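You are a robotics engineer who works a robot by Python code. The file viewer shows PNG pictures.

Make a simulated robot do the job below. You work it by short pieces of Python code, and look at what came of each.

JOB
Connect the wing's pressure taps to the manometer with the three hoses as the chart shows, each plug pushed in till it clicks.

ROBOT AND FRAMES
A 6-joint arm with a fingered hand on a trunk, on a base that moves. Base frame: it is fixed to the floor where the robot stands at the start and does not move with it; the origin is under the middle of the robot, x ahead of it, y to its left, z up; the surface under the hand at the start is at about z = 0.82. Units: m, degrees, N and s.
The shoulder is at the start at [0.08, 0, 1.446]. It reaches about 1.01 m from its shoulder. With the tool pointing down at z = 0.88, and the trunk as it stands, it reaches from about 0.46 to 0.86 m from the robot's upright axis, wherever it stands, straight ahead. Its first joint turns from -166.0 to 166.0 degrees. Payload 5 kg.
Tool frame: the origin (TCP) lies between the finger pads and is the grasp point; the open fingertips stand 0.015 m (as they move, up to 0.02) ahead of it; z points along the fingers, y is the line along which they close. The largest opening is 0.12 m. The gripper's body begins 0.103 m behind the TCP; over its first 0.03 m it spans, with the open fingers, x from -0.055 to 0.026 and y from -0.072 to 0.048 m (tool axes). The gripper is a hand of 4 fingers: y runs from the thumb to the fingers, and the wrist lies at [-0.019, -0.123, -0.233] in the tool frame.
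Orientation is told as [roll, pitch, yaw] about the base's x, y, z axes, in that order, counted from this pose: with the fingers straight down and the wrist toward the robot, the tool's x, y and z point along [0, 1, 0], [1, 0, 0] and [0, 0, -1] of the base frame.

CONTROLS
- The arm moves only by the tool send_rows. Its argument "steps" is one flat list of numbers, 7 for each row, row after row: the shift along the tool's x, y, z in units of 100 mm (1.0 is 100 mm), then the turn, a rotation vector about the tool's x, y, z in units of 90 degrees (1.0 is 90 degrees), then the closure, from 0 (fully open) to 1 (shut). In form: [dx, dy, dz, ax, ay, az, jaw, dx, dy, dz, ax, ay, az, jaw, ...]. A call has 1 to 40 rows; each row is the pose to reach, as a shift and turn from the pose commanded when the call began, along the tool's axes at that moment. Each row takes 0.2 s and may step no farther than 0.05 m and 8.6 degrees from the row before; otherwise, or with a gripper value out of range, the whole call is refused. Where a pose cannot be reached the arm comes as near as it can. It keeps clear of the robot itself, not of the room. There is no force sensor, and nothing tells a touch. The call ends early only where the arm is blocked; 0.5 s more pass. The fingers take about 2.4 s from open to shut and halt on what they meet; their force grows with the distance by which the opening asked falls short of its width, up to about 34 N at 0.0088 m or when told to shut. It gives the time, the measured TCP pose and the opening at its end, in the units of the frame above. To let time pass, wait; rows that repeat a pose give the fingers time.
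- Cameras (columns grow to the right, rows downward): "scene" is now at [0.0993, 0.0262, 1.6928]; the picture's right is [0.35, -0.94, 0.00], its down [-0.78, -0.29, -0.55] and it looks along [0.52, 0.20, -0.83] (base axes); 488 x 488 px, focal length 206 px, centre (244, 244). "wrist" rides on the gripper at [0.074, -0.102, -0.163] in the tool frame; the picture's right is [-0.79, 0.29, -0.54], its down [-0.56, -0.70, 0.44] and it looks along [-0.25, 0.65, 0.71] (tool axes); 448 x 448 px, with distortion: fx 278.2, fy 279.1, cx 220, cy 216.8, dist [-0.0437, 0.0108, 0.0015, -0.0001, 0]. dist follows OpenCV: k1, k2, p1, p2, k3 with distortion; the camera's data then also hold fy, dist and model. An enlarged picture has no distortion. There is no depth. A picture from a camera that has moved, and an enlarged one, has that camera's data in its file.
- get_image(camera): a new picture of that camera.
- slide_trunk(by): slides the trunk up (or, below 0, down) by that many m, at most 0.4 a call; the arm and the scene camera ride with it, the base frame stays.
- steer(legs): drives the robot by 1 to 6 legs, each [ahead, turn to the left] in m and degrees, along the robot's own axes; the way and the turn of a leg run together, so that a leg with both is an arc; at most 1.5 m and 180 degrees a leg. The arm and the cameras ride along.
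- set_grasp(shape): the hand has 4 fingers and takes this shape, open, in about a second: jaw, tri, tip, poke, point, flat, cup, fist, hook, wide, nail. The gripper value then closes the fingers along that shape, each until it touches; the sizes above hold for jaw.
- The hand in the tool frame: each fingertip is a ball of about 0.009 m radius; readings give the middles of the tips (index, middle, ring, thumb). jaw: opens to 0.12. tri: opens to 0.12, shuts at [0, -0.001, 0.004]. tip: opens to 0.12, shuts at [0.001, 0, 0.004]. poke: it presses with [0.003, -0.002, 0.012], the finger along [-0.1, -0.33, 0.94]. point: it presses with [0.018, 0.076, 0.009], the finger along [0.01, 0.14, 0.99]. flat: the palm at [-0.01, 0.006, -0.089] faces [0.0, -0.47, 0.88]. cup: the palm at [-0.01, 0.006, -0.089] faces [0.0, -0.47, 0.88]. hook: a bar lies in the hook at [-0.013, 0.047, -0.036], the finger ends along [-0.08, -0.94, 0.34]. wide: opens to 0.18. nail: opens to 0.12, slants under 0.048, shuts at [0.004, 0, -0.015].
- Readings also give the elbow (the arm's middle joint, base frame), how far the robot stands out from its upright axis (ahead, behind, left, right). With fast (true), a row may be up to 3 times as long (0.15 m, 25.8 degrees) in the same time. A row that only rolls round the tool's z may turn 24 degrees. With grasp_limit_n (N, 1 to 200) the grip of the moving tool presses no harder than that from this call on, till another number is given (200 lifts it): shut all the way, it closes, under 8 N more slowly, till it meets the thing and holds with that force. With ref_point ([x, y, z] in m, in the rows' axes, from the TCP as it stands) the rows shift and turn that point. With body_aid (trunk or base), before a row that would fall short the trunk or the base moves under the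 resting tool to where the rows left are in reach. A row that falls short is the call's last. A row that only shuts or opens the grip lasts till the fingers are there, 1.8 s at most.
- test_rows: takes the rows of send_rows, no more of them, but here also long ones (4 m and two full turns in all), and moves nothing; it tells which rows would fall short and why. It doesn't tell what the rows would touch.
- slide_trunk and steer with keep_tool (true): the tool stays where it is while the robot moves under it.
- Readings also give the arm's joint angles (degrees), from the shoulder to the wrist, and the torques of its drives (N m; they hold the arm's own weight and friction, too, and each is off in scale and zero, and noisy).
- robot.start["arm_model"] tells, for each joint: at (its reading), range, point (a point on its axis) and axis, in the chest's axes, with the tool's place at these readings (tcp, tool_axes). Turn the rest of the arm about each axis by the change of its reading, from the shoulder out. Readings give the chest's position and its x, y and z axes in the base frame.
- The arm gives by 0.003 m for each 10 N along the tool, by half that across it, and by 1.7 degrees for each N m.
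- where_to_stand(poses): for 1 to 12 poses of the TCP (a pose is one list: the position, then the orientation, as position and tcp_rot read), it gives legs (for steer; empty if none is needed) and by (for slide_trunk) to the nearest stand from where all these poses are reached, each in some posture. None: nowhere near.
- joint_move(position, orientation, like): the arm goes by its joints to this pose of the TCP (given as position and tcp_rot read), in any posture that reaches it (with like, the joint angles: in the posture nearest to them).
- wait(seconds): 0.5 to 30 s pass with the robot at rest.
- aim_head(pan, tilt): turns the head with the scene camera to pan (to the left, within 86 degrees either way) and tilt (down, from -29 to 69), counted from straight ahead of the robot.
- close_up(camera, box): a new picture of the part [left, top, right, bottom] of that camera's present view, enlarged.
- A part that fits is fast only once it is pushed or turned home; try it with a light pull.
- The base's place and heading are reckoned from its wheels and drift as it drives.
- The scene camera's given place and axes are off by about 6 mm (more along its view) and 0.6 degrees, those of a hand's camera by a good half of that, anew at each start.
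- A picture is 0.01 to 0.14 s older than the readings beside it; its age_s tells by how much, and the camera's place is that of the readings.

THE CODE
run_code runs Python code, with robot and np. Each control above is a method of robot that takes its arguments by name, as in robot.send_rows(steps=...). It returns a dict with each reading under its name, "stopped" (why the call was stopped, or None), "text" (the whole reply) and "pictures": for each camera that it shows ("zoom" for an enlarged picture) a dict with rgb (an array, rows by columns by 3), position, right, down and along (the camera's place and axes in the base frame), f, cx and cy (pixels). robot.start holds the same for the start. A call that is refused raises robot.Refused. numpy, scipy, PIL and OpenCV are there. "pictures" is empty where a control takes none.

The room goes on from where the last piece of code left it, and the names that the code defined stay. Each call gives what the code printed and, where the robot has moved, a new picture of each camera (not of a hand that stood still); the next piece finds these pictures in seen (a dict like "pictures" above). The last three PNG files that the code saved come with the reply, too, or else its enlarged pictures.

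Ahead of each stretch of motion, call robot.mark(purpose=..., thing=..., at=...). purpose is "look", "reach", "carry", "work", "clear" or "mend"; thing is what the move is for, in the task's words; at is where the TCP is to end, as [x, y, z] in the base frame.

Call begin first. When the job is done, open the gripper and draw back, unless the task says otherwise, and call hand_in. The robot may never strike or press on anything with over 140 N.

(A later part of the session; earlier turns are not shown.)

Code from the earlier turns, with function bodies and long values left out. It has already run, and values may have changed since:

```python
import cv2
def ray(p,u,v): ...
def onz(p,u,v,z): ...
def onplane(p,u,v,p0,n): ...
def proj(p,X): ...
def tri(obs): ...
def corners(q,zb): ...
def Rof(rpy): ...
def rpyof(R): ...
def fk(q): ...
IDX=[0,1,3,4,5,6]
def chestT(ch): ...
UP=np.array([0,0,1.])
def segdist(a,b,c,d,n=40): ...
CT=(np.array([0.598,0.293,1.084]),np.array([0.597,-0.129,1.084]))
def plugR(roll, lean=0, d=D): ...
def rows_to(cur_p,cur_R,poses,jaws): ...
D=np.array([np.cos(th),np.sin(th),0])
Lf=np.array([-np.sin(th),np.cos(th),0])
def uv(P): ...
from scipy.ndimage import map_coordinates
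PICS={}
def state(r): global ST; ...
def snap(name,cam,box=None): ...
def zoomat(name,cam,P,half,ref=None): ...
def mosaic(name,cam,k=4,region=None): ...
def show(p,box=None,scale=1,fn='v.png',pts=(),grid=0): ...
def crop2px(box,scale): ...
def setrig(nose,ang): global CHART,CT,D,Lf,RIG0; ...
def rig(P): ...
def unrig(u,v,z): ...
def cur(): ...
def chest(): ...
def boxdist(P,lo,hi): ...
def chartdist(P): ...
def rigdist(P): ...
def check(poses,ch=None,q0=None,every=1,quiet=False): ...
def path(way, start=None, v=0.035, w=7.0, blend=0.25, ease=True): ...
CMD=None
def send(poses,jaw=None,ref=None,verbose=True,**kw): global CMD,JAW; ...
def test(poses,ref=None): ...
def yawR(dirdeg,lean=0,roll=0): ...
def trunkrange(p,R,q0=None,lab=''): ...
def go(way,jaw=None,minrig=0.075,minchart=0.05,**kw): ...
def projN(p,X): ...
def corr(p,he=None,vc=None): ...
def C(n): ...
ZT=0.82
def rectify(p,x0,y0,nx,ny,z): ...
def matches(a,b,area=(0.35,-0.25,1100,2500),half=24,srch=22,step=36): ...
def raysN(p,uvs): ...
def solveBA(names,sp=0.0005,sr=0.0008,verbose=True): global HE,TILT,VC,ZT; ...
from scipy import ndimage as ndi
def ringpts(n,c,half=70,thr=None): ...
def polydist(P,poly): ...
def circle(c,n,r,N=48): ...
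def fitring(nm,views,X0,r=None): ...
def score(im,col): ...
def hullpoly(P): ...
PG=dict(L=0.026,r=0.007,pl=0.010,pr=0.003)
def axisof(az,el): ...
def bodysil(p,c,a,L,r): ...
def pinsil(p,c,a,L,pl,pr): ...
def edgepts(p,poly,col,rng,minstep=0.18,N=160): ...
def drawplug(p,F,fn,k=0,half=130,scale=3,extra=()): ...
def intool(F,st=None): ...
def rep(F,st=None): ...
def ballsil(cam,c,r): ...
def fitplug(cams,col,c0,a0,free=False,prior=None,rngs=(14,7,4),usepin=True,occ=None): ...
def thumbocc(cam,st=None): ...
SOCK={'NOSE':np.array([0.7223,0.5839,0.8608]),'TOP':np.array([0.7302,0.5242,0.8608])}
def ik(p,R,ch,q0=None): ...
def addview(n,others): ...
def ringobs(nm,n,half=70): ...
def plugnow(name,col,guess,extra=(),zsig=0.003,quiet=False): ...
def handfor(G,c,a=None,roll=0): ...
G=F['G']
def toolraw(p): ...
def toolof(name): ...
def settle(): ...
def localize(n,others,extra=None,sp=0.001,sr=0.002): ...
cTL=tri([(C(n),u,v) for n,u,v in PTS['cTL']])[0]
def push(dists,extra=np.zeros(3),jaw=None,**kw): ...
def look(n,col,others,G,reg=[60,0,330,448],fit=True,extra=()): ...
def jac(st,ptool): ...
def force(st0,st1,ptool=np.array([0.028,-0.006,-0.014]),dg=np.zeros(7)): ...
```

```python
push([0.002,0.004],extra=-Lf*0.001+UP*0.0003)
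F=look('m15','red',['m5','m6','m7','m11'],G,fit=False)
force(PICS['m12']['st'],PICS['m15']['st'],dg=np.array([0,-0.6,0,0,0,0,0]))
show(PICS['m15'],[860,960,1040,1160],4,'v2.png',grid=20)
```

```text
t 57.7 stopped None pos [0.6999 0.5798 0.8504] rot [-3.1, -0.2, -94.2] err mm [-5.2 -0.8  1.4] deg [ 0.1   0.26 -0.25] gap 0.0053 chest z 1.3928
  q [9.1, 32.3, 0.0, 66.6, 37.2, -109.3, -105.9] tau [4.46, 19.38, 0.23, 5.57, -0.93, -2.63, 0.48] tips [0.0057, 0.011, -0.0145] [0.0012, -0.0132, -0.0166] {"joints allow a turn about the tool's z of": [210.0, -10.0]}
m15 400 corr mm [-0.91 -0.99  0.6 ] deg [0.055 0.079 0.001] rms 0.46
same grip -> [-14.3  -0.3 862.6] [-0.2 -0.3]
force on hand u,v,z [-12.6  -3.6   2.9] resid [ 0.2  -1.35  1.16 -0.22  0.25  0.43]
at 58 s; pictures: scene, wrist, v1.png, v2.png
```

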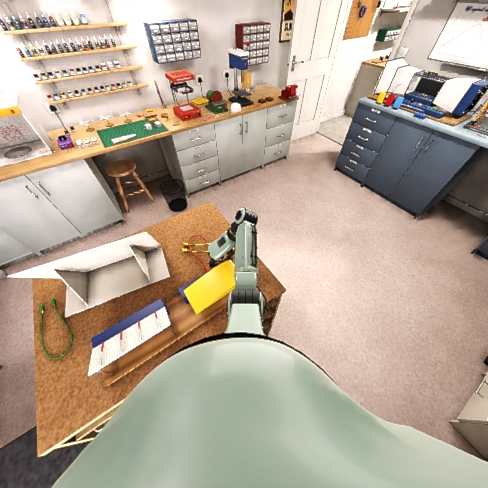

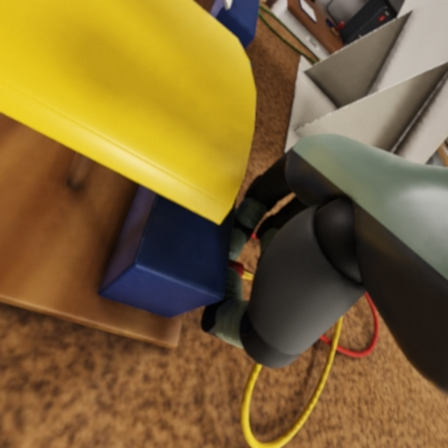

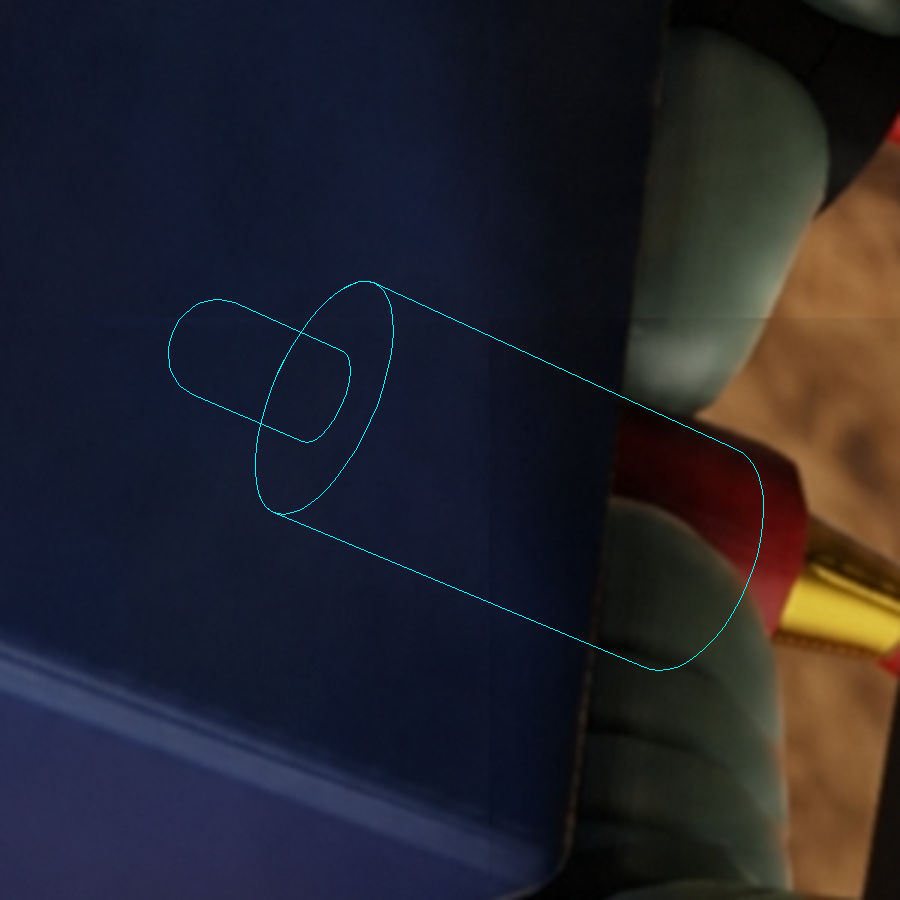

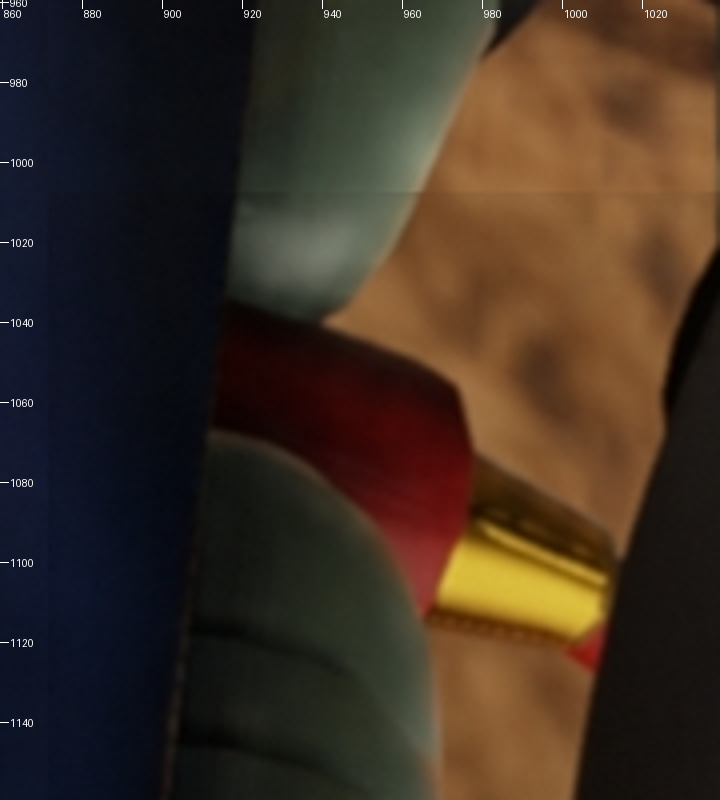

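```python
def seatfit(n,col,sock,d0=0.016,a0=None,extra=(),fn=None):
    cam=C(n);st=cam['st'];p,R=toolof(n);tips=np.array(st['fingertips']);a0=D if a0 is None else a0
    def pr(c,a):
        pt=c+a*((sock-c)@D)/(a@D)-sock;return np.array([pt@Lf/0.0004,pt[2]/0.0004,a@Lf/0.1,a[2]/0.05])
    edge=projN(cam,np.array([unrig(0.05,rig(sock)[1]+0.03,0.8951),unrig(-0.001,rig(sock)[1]+0.03,0.8951),unrig(-0.001,rig(sock)[1]-0.05,0.8951),unrig(0.05,rig(sock)[1]-0.05,0.8951)]))[0]
    F=fitplug([cam]+list(extra),col,sock-a0*d0,a0,prior=pr,occ=[[ballsil(cam,p+R@tips[3],0.0122),edge]]+[None]*len(extra),usepin=False)
    print(n,'centre rel. port mm',((rig(F['c'])-rig(sock))*1000).round(1),'shoulder gap mm',round(float(((sock-F['c'])@D-PG['L']/2)*1000),1),'az/el',np.degrees([np.arctan2(F['a']@Lf,F['a']@D),np.arcsin(F['a'][2])]).round(1),F['n'],round(F['med'],2))
    if fn: drawplug(cam,F,fn,half=150,extra=[edge])
    return F
for n,d0 in [('m13',0.0196),('m14',0.018),('m15',0.017)]: F=seatfit(n,'red',SOCK['NOSE'],d0,fn='v1.png')
for i,n in enumerate(['m12','m15']):
    c=projN(C(n),cTL)[0];show(PICS[n],[c[0]-60,c[1]-100,c[0]+60,c[1]+40],5,'v%d.png'%(i+2),pts=[c,projN(C(n),cTL-Lf*0.01)[0]])
```

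```text
m13 centre rel. port mm [-19.4  -0.1   0.1] shoulder gap mm 6.6 az/el [ 0.2 -0.1] [(38, 0)] 0.23
m14 centre rel. port mm [-18.1  -0.6   0.1] shoulder gap mm 5.2 az/el [ 1.8 -0.4] [(35, 0)] 0.47
m15 centre rel. port mm [-18.   -1.    0.2] shoulder gap mm 5.1 az/el [ 3.1 -0.5] [(35, 0)] 0.44
at 58 s; pictures: v1.png, v2.png, v3.png
```

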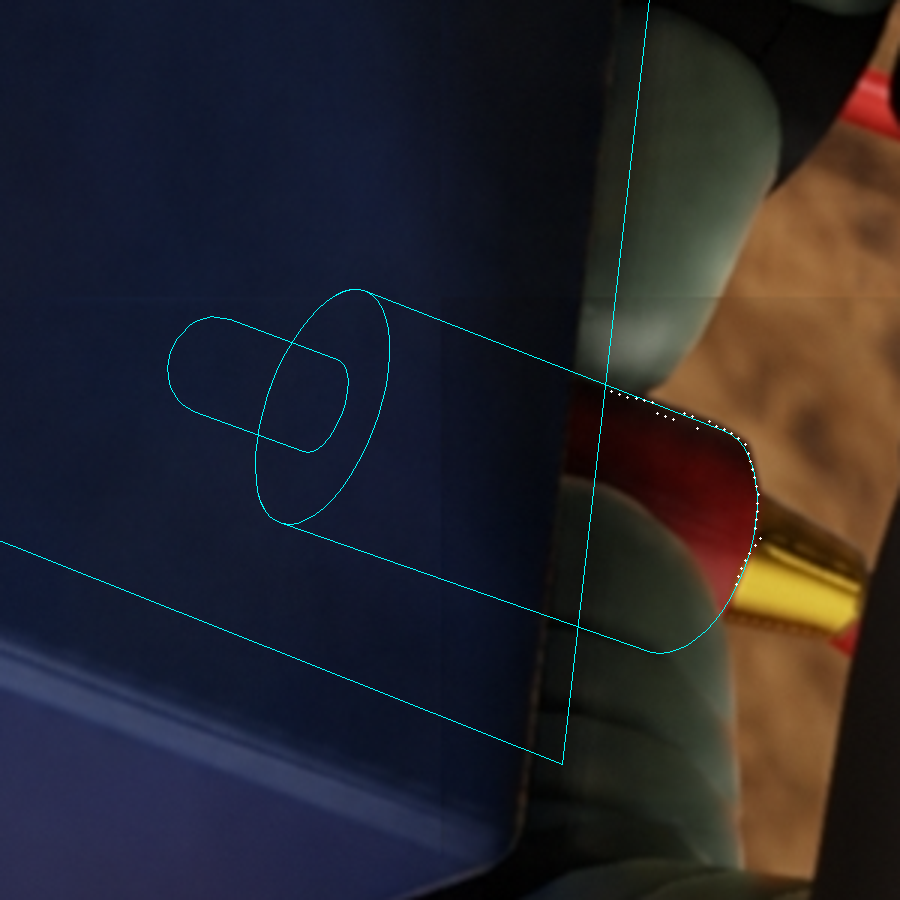

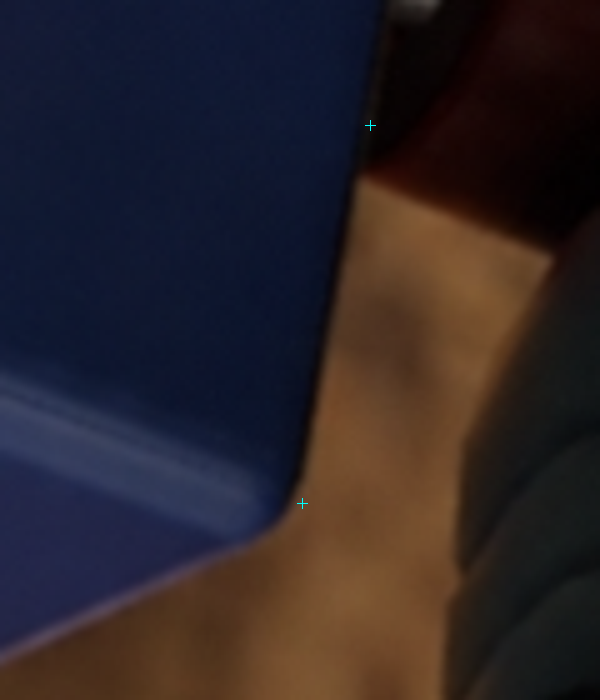

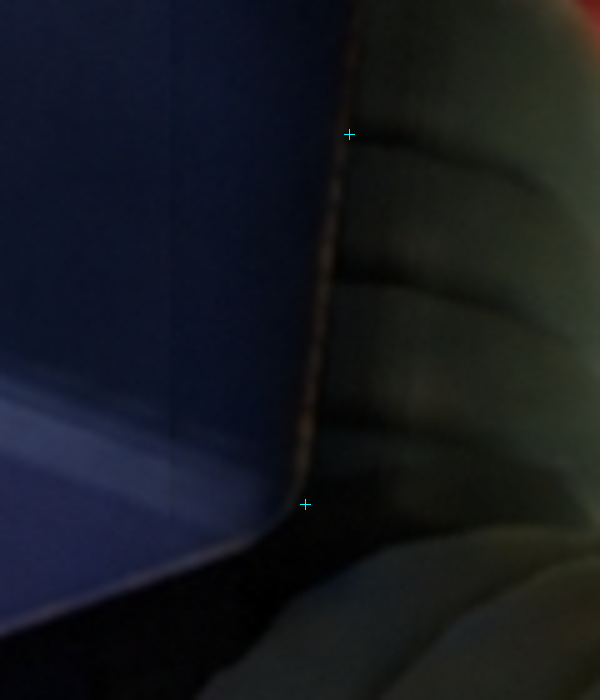

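```python
push([0.0,0.002,0.004],extra=Lf*0.001,grasp_limit_n=34)
F=look('m16','red',['m5','m6','m7','m11'],G,fit=False)
force(PICS['m12']['st'],PICS['m16']['st'],dg=np.array([0,-0.7,0,0,0,0,0]))
F=seatfit('m16','red',SOCK['NOSE'],0.016,fn='v1.png')
```

```text
t 58.7 stopped None pos [0.7037 0.5814 0.8511] rot [-2.9, -0.2, -94.0] err mm [-5.2 -0.7  2.1] deg [ 0.09  0.06 -0.05] gap 0.0038 chest z 1.3928
  q [9.4, 31.9, 0.0, 67.3, 37.1, -109.8, -106.0] tau [4.0, 18.32, 0.86, 4.73, -0.59, -2.89, 0.52] tips [0.0049, 0.0124, -0.0136] [0.0004, -0.0127, -0.0177] {"joints allow a turn about the tool's z of": [210.0, -10.0]}
m16 400 corr mm [-0.26  0.04 -0.67] deg [-0.094 -0.026  0.02 ] rms 0.6
same grip -> [ -9.6   1.1 862.6] [-0.1 -0.2]
force on hand u,v,z [-13.2  -1.7   3.7] resid [ 0.49 -1.12  0.82 -0.08  0.23  0.39]
m16 centre rel. port mm [-14.4  -0.1   0. ] shoulder gap mm 1.6 az/el [ 0.6 -0.1] [(25, 0)] 0.05
at 59 s; pictures: scene, wrist, v1.png
```

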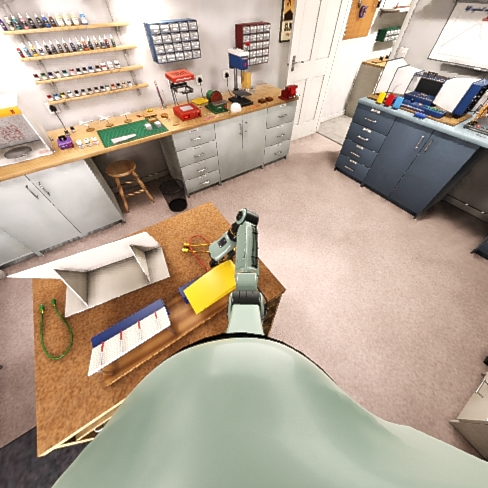

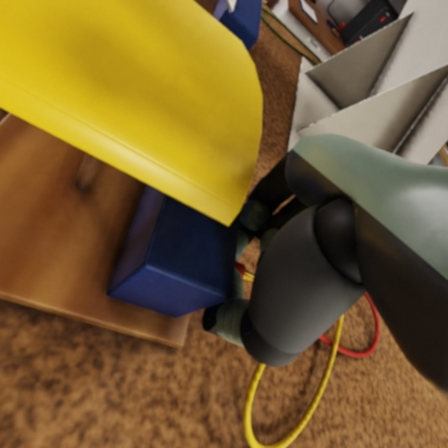

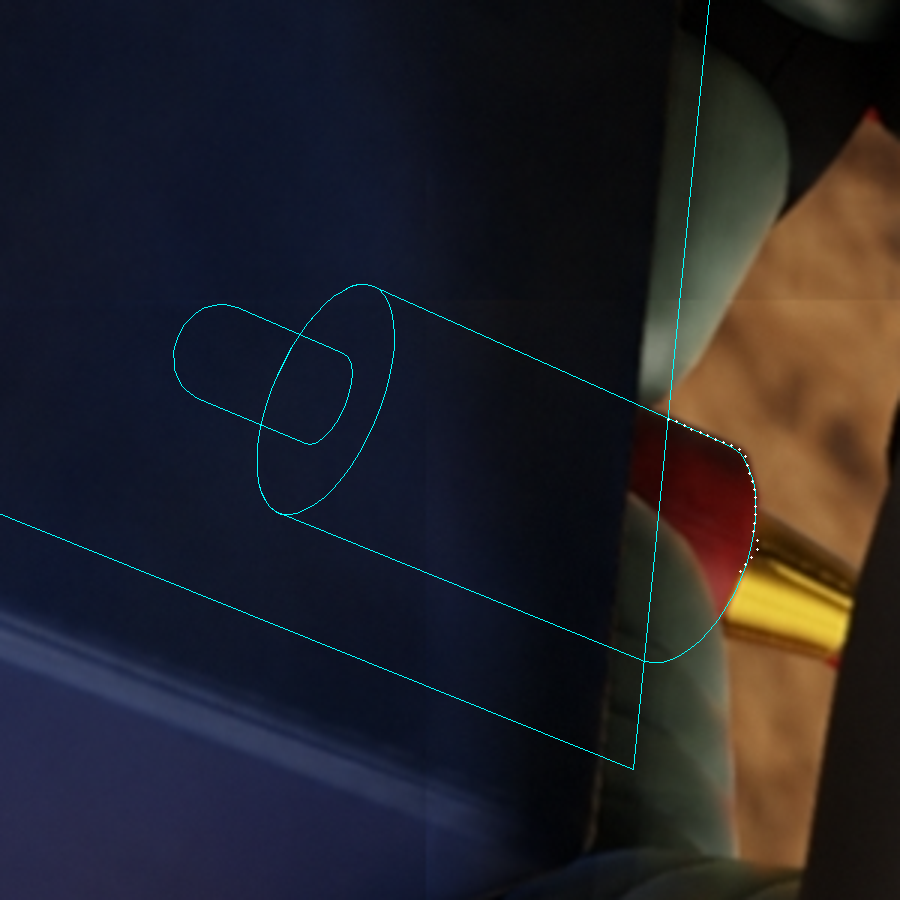

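```python
push([0.0013,0.0025],extra=-UP*0.0005)
F=look('m17','red',['m5','m6','m7','m11'],G,fit=False)
force(PICS['m12']['st'],PICS['m17']['st'],dg=np.array([0,-0.7,0,0,0,0,0]))
F=seatfit('m17','red',SOCK['NOSE'],0.014,fn='v1.png')
```

```text
t 59.7 stopped None pos [0.7053 0.5818 0.8496] rot [-2.9, -0.3, -94.1] err mm [-6.1 -0.7  1.1] deg [-0.01  0.06 -0.15] gap 0.0037 chest z 1.3928
  q [9.5, 31.6, 0.0, 67.8, 37.2, -109.9, -105.9] tau [4.16, 16.72, 0.67, 4.71, -0.96, -3.3, 0.52] tips [0.0049, 0.0124, -0.0136] [0.0, -0.013, -0.0171] {"joints allow a turn about the tool's z of": [200.0, -10.0]}
m17 400 corr mm [ 0.76  0.24 -0.08] deg [-0.059 -0.031  0.051] rms 0.46
same grip -> [ -8.1   0.4 861.6] [-0.1 -0.1]
force on hand u,v,z [-15.1  -1.7   4.5] resid [ 0.22 -1.51  1.31 -0.17  0.22  0.35]
m17 centre rel. port mm [-12.7  -0.3   0.1] shoulder gap mm -0.2 az/el [ 1.4 -0.2] [(23, 0)] 0.23
at 60 s; pictures: scene, wrist, v1.png
```

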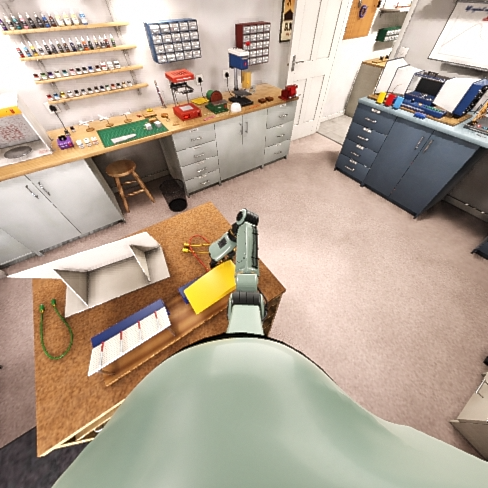

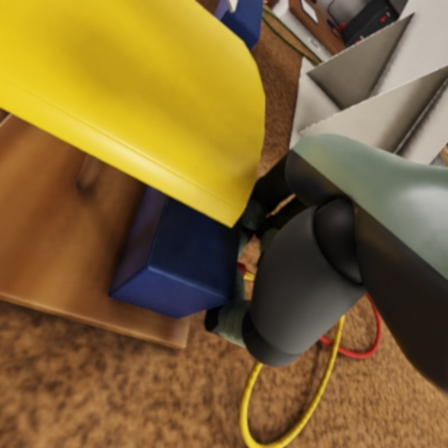

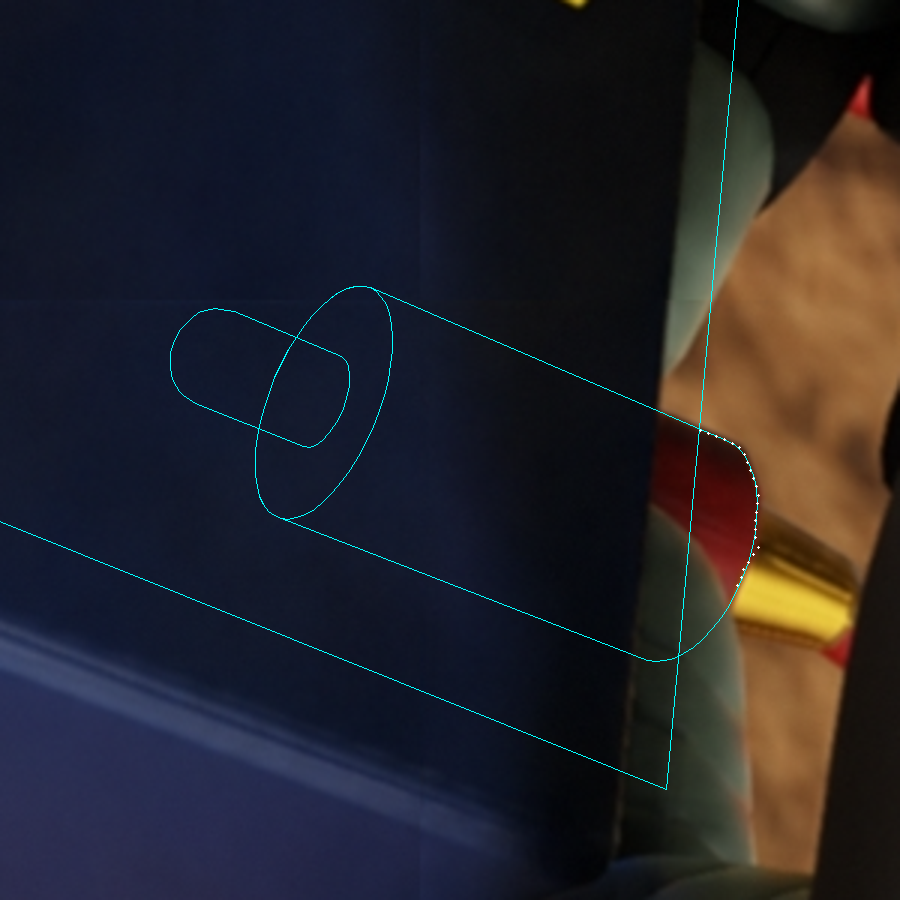

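```python
push([0.001,0.002])
F=look('m18','red',['m5','m6','m7','m11'],G,fit=False)
force(PICS['m12']['st'],PICS['m18']['st'],dg=np.array([0,-0.7,0,0,0,0,0]))
F=seatfit('m18','red',SOCK['NOSE'],0.013,fn='v1.png')
c=projN(C('m18'),cTL)[0];show(PICS['m18'],[c[0]-60,c[1]-100,c[0]+60,c[1]+40],5,'v2.png',pts=[c,projN(C('m18'),cTL-Lf*0.01)[0]])
```

```text
t 60.4 stopped None pos [0.7069 0.5822 0.85  ] rot [-2.8, -0.3, -94.1] err mm [-6.5 -0.5  1.5] deg [-0.02 -0.04 -0.15] gap 0.0029 chest z 1.3935
  q [9.6, 31.4, 0.0, 68.1, 37.2, -110.1, -105.9] tau [3.94, 17.18, 0.32, 5.03, -0.88, -3.32, 0.44] tips [0.0049, 0.0124, -0.0136] [-0.0003, -0.0116, -0.017] {"joints allow a turn about the tool's z of": [200.0, -10.0]}
m18 400 corr mm [ 0.46  0.54 -0.7 ] deg [ 0.051  0.046 -0.027] rms 0.46
same grip -> [ -6.9   0.6 861.4] [-0.2 -0.1]
force on hand u,v,z [-14.9  -1.7   3.8] resid [ 0.05 -1.52  1.39 -0.18  0.17  0.26]
m18 centre rel. port mm [-11.4  -0.2   0. ] shoulder gap mm -1.5 az/el [ 0.8 -0. ] [(18, 0)] 0.21
at 60 s; pictures: scene, wrist, v1.png, v2.png
```

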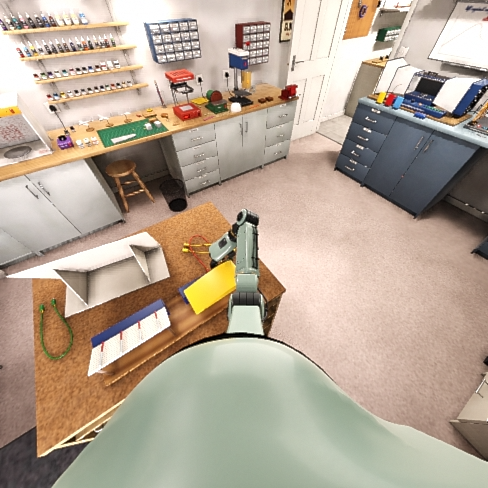

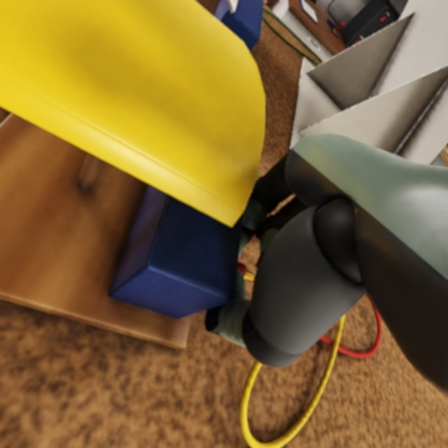

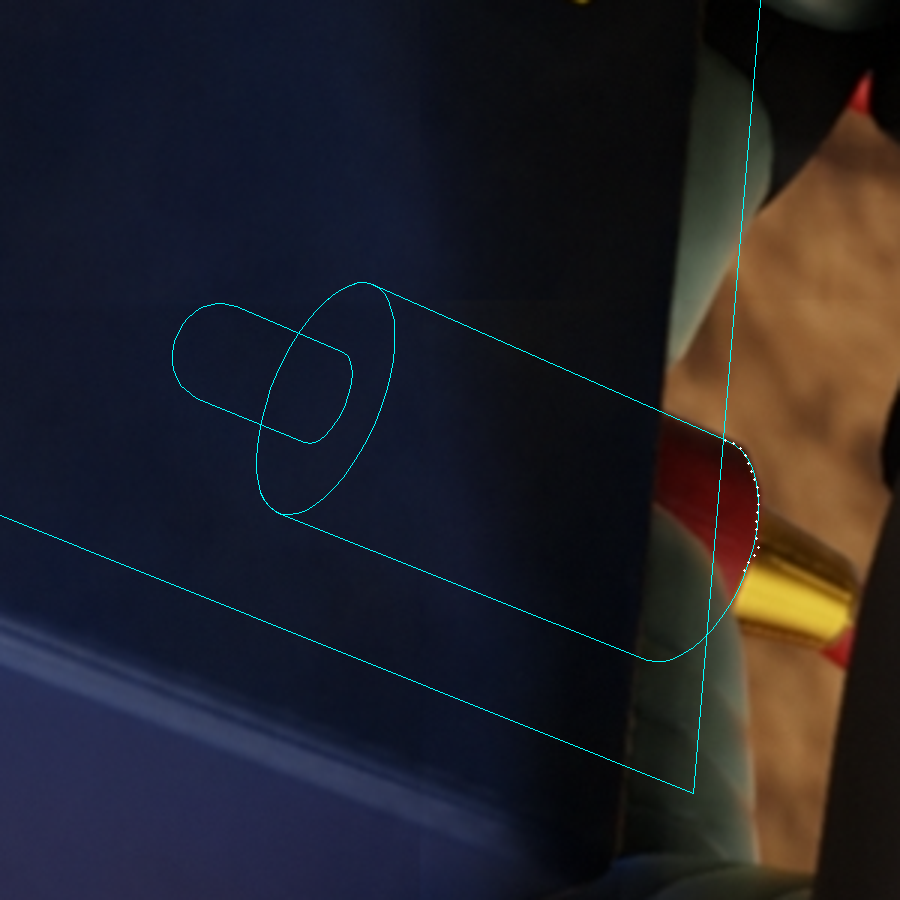

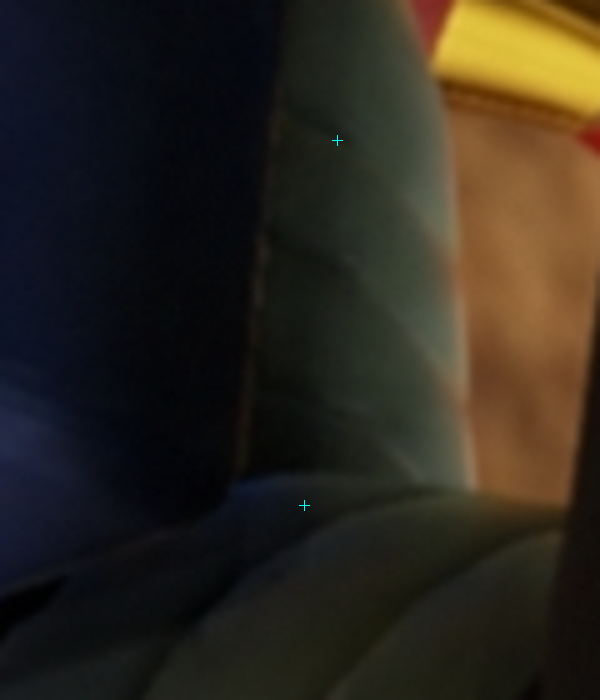

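```python
robot.mark(purpose='work',thing='light pull on the red plug in the NOSE tap',at=[float(x) for x in CMD[0]-D*0.012])
push([-0.003,-0.006,-0.009,-0.0115],grasp_limit_n=20)
F=look('m19','red',['m5','m6','m7','m11'],G,fit=False)
force(PICS['m12']['st'],PICS['m19']['st'],dg=np.array([0,-0.6,0,0,0,0,0]))
F=seatfit('m19','red',SOCK['NOSE'],0.012,fn='v1.png')
c=projN(C('m19'),cTL)[0];show(PICS['m19'],[c[0]-60,c[1]-100,c[0]+60,c[1]+40],5,'v2.png',pts=[c,projN(C('m19'),cTL-Lf*0.01)[0]])
```

```text
t 61.6 stopped None pos [0.7044 0.5805 0.8488] rot [-2.9, -0.4, -94.1] err mm [ 2.4 -0.7  0.3] deg [-0.11  0.07 -0.15] gap 0.0037 chest z 1.3941
  q [9.3, 32.2, 0.0, 66.4, 37.1, -109.4, -106.2] tau [-1.36, 26.63, 0.57, 6.63, 1.85, 0.01, -0.12] tips [0.0066, 0.0115, -0.0143] [0.0016, -0.0138, -0.0168] {"joints allow a turn about the tool's z of": [210.0, -20.0]}
m19 400 corr mm [-0.29  0.83 -0.05] deg [-0.065  0.001  0.013] rms 0.45
same grip -> [-10.7  -0.  861.2] [-0.  -0.2]
force on hand u,v,z [2.1 1.2 1.2] resid [-0.07  0.16 -0.12 -0.04  0.01  0.04]
m19 centre rel. port mm [-10.9   0.4  -0.1] shoulder gap mm -2.0 az/el [-1.9  0.6] [(16, 0)] 0.28
at 62 s; pictures: scene, wrist, v1.png, v2.png
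```

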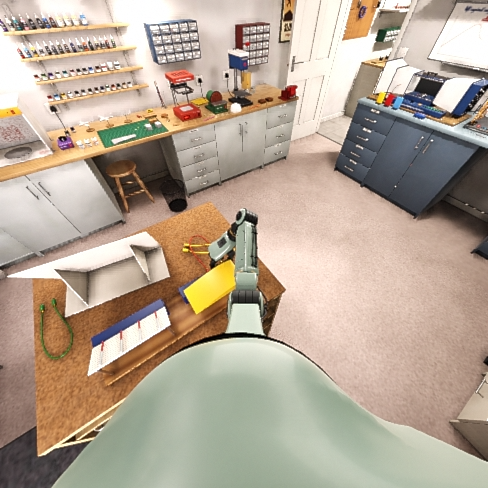

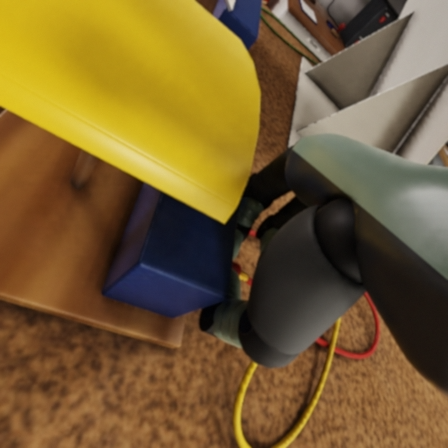

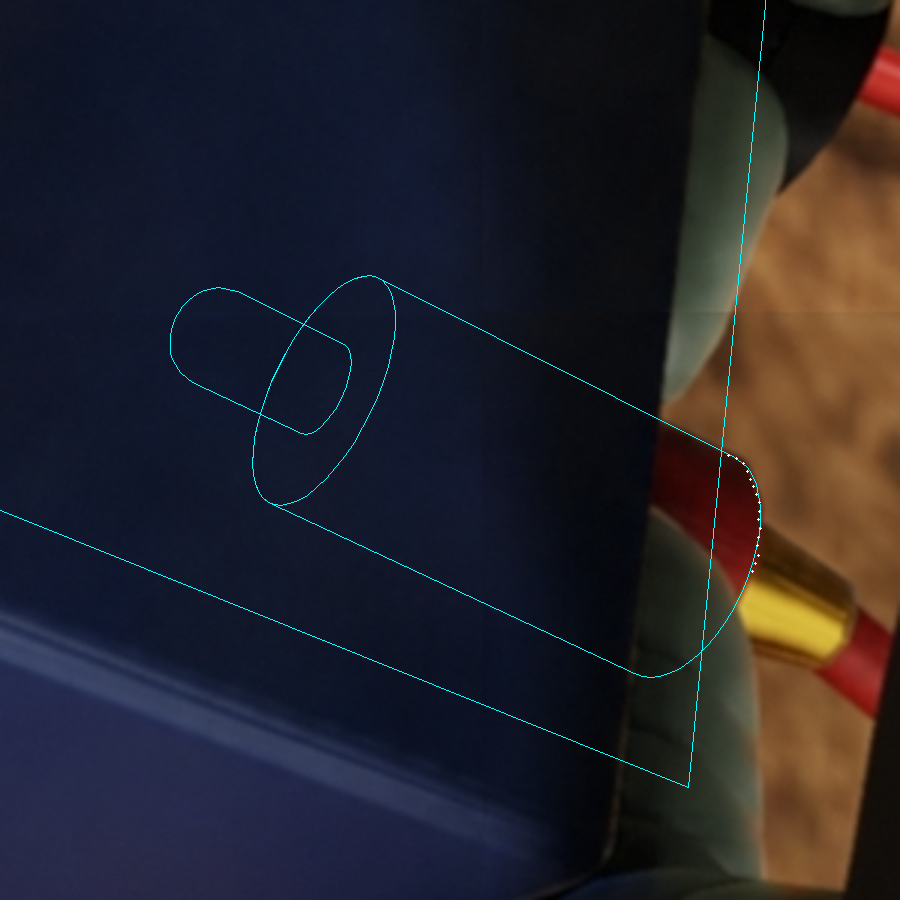

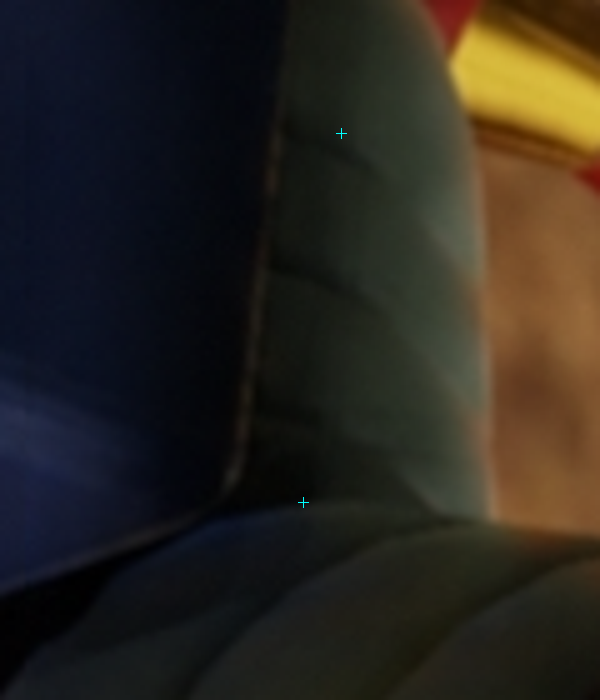

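```python
def rigshift(n,sock,half=0.02,ztop=0.8951,vr=None):
    # how far the box's top front edge lies from its model (mm along D), from the dark-blue boundary
    cam=C(n);im=cv2.GaussianBlur(cam['rgb'].astype('f4'),(0,0),0.8);S=(im[...,2]-im[...,1]*1.15)/(im.sum(-1)+15);v0=rig(sock)[1];out=[]
    for v in (vr if vr is not None else np.linspace(v0-0.03,v0+0.025,23)):
        us=np.linspace(0.008,-0.008,161);q=projN(cam,np.array([unrig(u,v,ztop) for u in us]))[0]
        val=map_coordinates(S,[q[:,1],q[:,0]],order=1,mode='nearest');dv=ndi.gaussian_filter1d(val,2,order=1);i=dv.argmin()
        if val[max(0,i-15)]>0.04 and val[min(160,i+15)]<0.02: out.append(us[i])
    return (np.median(out)*1000).round(2) if out else None,len(out)
push([-0.0025])
F=look('m20','red',['m5','m6','m7','m11'],G,fit=False)
force(PICS['m12']['st'],PICS['m20']['st'],dg=np.array([0,-0.6,0,0,0,0,0]))
F=seatfit('m20','red',SOCK['NOSE'],0.012,fn='v1.png')
for n in ['m12','m13','m14','m15','m16','m17','m18','m19','m20']: print(n,rigshift(n,SOCK['NOSE']))
```

```text
t 62.1 stopped None pos [0.7022 0.5801 0.848 ] rot [-2.9, -0.4, -94.2] err mm [ 2.7 -0.8 -0.5] deg [-0.11  0.07 -0.25] gap 0.0039 chest z 1.3941
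  q [9.2, 32.5, 0.0, 65.9, 37.1, -109.1, -106.2] tau [-3.39, 29.42, 0.39, 8.06, 2.7, 1.06, -0.46] tips [0.0078, 0.0103, -0.0138] [0.0029, -0.014, -0.0167] {"joints allow a turn about the tool's z of": [210.0, -20.0]}
m20 400 corr mm [ 0.51  0.62 -0.89] deg [-0.102 -0.036  0.019] rms 0.45
same grip -> [-11.4   0.  861. ] [-0.1 -0.1]
force on hand u,v,z [7.9 1.9 0. ] resid [-0.47  0.11  0.12 -0.06 -0.11 -0.19]
m20 centre rel. port mm [-10.7   0.5  -0.2] shoulder gap mm -2.2 az/el [-2.6  0.7] [(17, 0)] 0.42
m12 (np.float64(0.9), 23)
m13 (np.float64(1.0), 23)
m14 (np.float64(1.1), 20)
m15 (np.float64(1.1), 14)
m16 (np.float64(1.1), 4)
m17 (np.float64(1.7), 7)
m18 (np.float64(2.9), 5)
m19 (np.float64(2.95), 6)
m20 (np.float64(2.9), 6)
at 62 s; pictures: scene, wrist, v1.png
```

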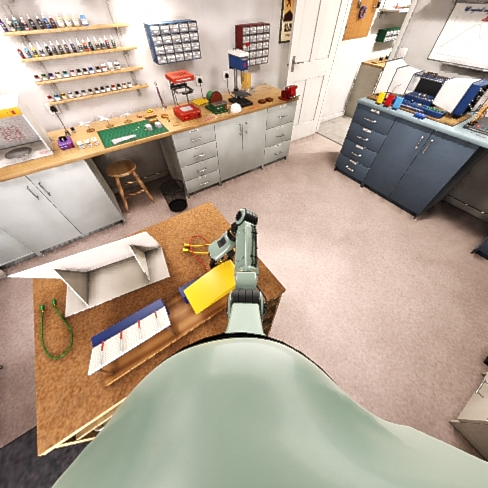

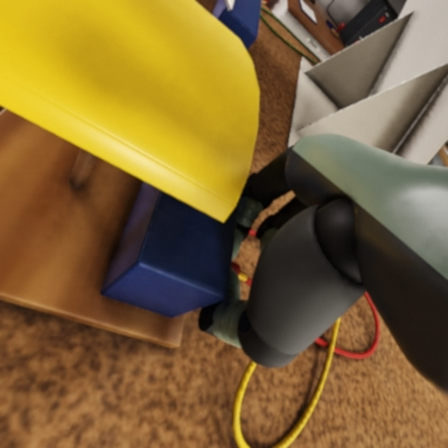

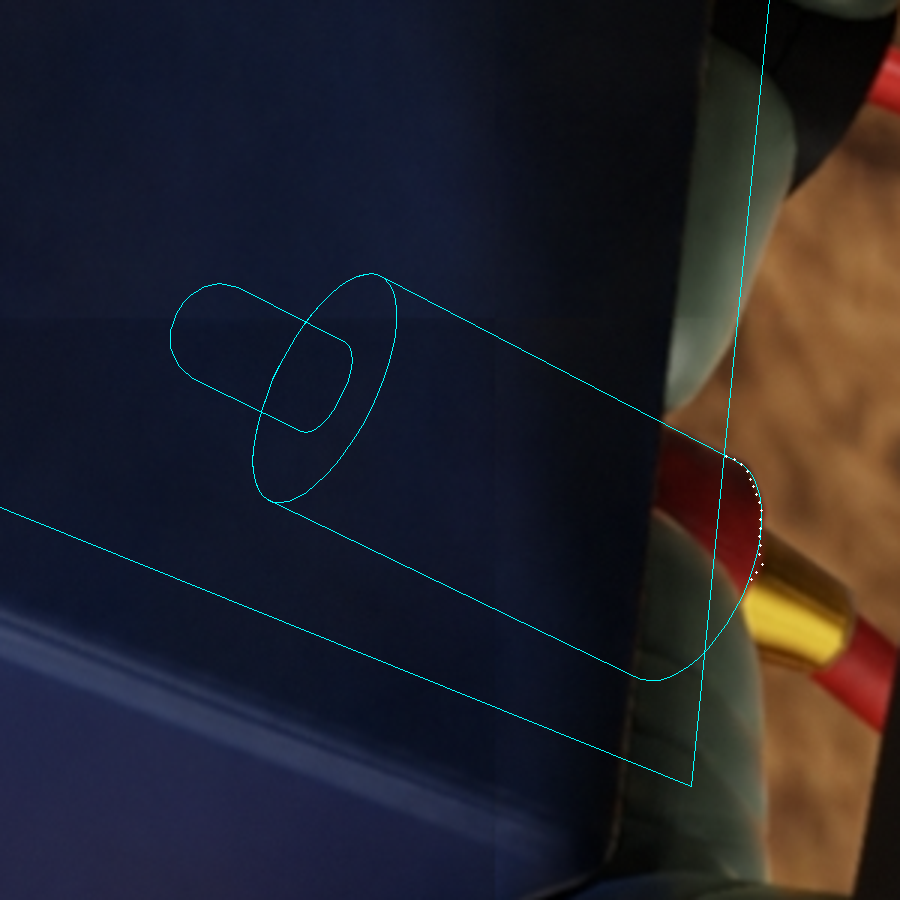

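```python
robot.mark(purpose='clear',thing='red plug in the NOSE tap',at=[0.70,0.58,0.885])
p,R=CMD
send([(p+D*0.004,R),(p+D*0.004,R),(p+D*0.003,R)],[1.0,0.77,0.77],ref=CMD)
r=robot.slide_trunk(by=0.03);state(r);print(r['position'],r['finger_gap'],r['chest position'])
robot.mark(purpose='reach',thing='yellow hose plug (nearer the rig)',at=[0.50,0.433,0.82])
p,R=cur()
go([(p+np.array([-0.03,-0.005,0.025]),yawR(-10)),(np.array([0.60,0.52,0.905]),yawR(-50)),(np.array([0.54,0.455,0.868]),yawR(-95))],0.79,v=0.03,w=7)
settle();m=mosaic('m21','wrist',4,[0,0,330,448]);show(m,[0,0,1320,1792],0.6,'v1.png',grid=100)
s=snap('s21','scene');zoomat('s21_z','scene',[0.6,0.48,0.83],45,s);show(PICS['s21_z'],None,2,'v2.png')
```

```text
t 63.8 stopped None pos [0.7045 0.5801 0.849 ] rot [-3.0, -0.4, -94.0] err mm [ 2.  -1.2  0.5] deg [-0.11  0.17 -0.05] gap 0.0288 chest z 1.3927
  q [9.3, 32.2, 0.0, 66.4, 37.1, -109.3, -106.3] tau [-0.68, 24.83, 0.53, 7.35, 1.6, -0.43, 0.03] tips [0.0042, 0.0241, -0.0142] [0.0028, -0.0245, -0.0171] {"joints allow a turn about the tool's z of": [210.0, -20.0]}
[0.7026, 0.5809, 0.879] 0.0286 [1.2997, 0.395, 1.4235]
{'err': np.float64(0.0), 'arm_rig': np.float64(0.123), 'arm_chart': np.float64(0.137), 'cam_chart': np.float64(0.07), 'cam_rig': np.float64(0.12), 'hand_chart': np.float64(0.074)} q end [-15.  27.   0.  73.  -0. -63.   1.] elbow 65.0 77.0 J5 109.0 J6 104.0
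t 68.1 stopped None pos [0.5404 0.4536 0.8682] rot [-0.3, 0.1, 175.1] err mm [ 0.4 -1.4  0.2] deg [ 0.29 -0.13  0.1 ] gap 0.0266 chest z 1.4222
  q [-15.3, 27.1, 0.0, 73.2, -0.8, -63.4, 0.9] tau [-1.22, 24.99, 0.93, 8.53, -0.09, 1.05, -0.04] tips [0.0034, 0.0234, -0.0149] [0.0022, -0.0234, -0.015] {"joints allow a turn about the tool's z of": [80.0, -70.0]}
at 68 s; pictures: scene, wrist, v1.png, v2.png
```

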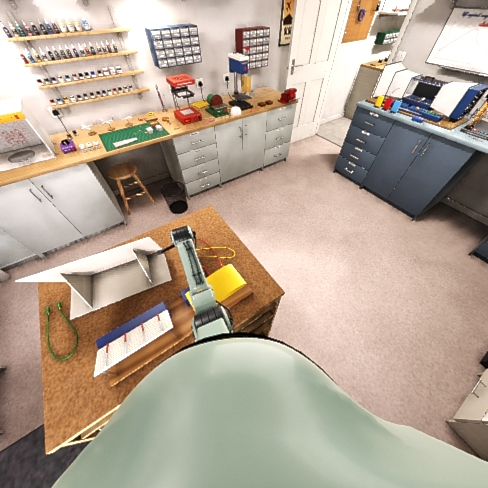

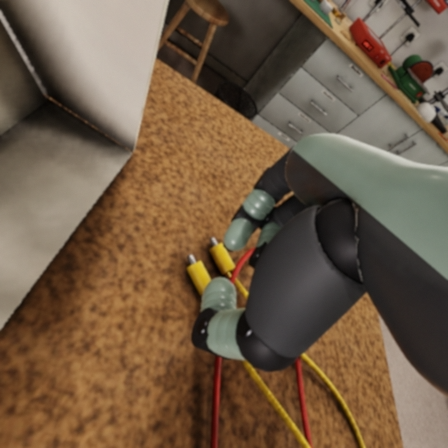

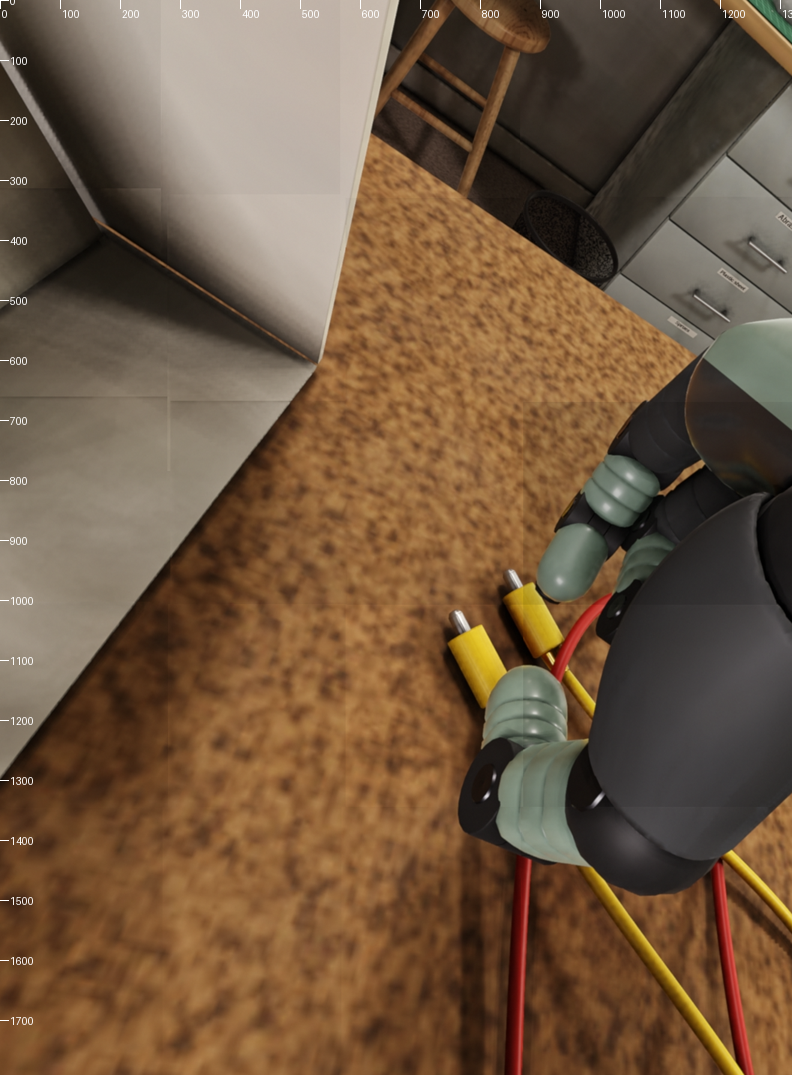

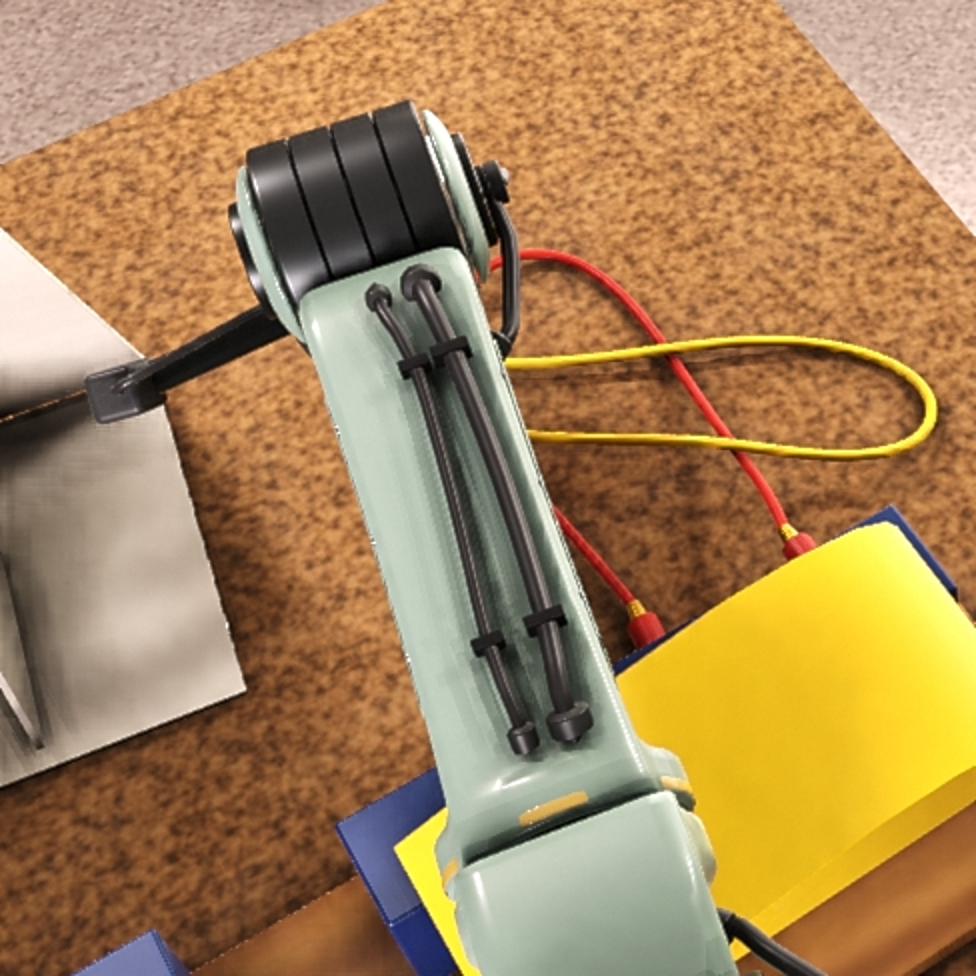

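```python
im=PICS['m21']['rgb'];print(im[1100,800],im[1120,775],im[1060,815],im[1100,700],im[1150,760],im[900,700])
_score0=score
def score(im,col):
    if col=='yellow':
        im=im.astype('f4');r,g_,b=im[...,0],im[...,1],im[...,2];return ((g_-b)/(r+g_+b+12)-0.215)*10
    return _score0(im,col)
addview('m21',['m4','m5','m6','m7','m11'])
names=['m4','m5','m6','m7','m11','m21'];solveBA(names)
cam=C('m21');ZP=ZT+0.0068
ontable=lambda c,a:np.array([(c[2]-ZP)/0.0002,(a[2]-0.01)/0.02])
FY1=fitplug([cam],'yellow',onz(cam,800,1115,ZP),axisof(np.radians(-114),0),prior=ontable,occ=[thumbocc(cam)]);rep(FY1);drawplug(cam,FY1,'v1.png')
FY2=fitplug([cam],'yellow',onz(cam,890,1035,ZP),axisof(np.radians(-114),0),prior=ontable);rep(FY2);drawplug(cam,FY2,'v2.png')
print('chart foot',onz(cam,527,613,ZT+0.004),onz(cam,0,1285,ZT+0.004))
n_=np.cross(CHART[0]-CHART[1],CT[1]-CHART[1]);print('edge',[onplane(cam,u,v,CHART[0],n_) for u,v in [(533,600),(600,260),(655,0)]])
print('red',[onz(cam,u,v,ZT+0.008) for u,v in [(930,1125),(960,1045),(1010,1000),(870,1440),(855,1780)]])
```

```text
[212 175  28] [121  80   7] [91 58 20] [135  90  52] [87 51 27] [162 114  66]
m4 m21 83 [ 1.05 -0.35] | m5 m21 65 [ 0.31 -0.33] | m6 m21 38 [ 0.15 -0.45] | m7 m21 1 [ 0.45 -1.81] | m11 m21 4 [-0.07 -0.39] | 
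HE mm [0.96 0.25 0.84] +- [1.73 1.57 2.28] deg [-0.096 -0.277  0.319] +- [0.144 0.118 0.19 ] ZT 0.821 +- 0.0031 tilt [ 0.0004 -0.0003] rms 0.41
  m4 [ 0.01 -0.09 -0.17] [-0.005 -0.001  0.09 ]
  m5 [-0.21 -0.5  -0.32] [-0.102  0.035 -0.059]
  m6 [-0.32  0.79  0.55] [ 0.059  0.007 -0.008]
  m7 [1.06 0.35 0.25] [ 0.028  0.004 -0.035]
  m11 [-0.55 -0.57 -1.17] [ 0.043 -0.048 -0.006]
  m21 [0.02 0.02 0.85] [0.014 0.019 0.017]
world [0.5279 0.4576 0.8278] az/el [-130.9    0.4] | tool mm [-2.7 12.9 40.4] yaw/pitch(down+) [36.  -0.7] [(92, 27)] 0.8
world [0.5004 0.4734 0.8278] az/el [-130.9    0.7] | tool mm [-16.1  41.6  40.4] yaw/pitch(down+) [36. -1.] [(114, 27)] 0.59
chart foot [0.4446 0.3558 0.825 ] [0.6079 0.3491 0.825 ]
edge [array([0.4428, 0.3555, 0.828 ]), array([0.5158, 0.3521, 0.9564]), array([0.5344, 0.3516, 0.9893])]
red [array([0.5173, 0.489 , 0.829 ]), array([0.4939, 0.4925, 0.829 ]), array([0.474 , 0.5043, 0.829 ]), array([0.5839, 0.4906, 0.829 ]), array([0.6334, 0.5013, 0.829 ])]
at 68 s; pictures: v1.png, v2.png
```

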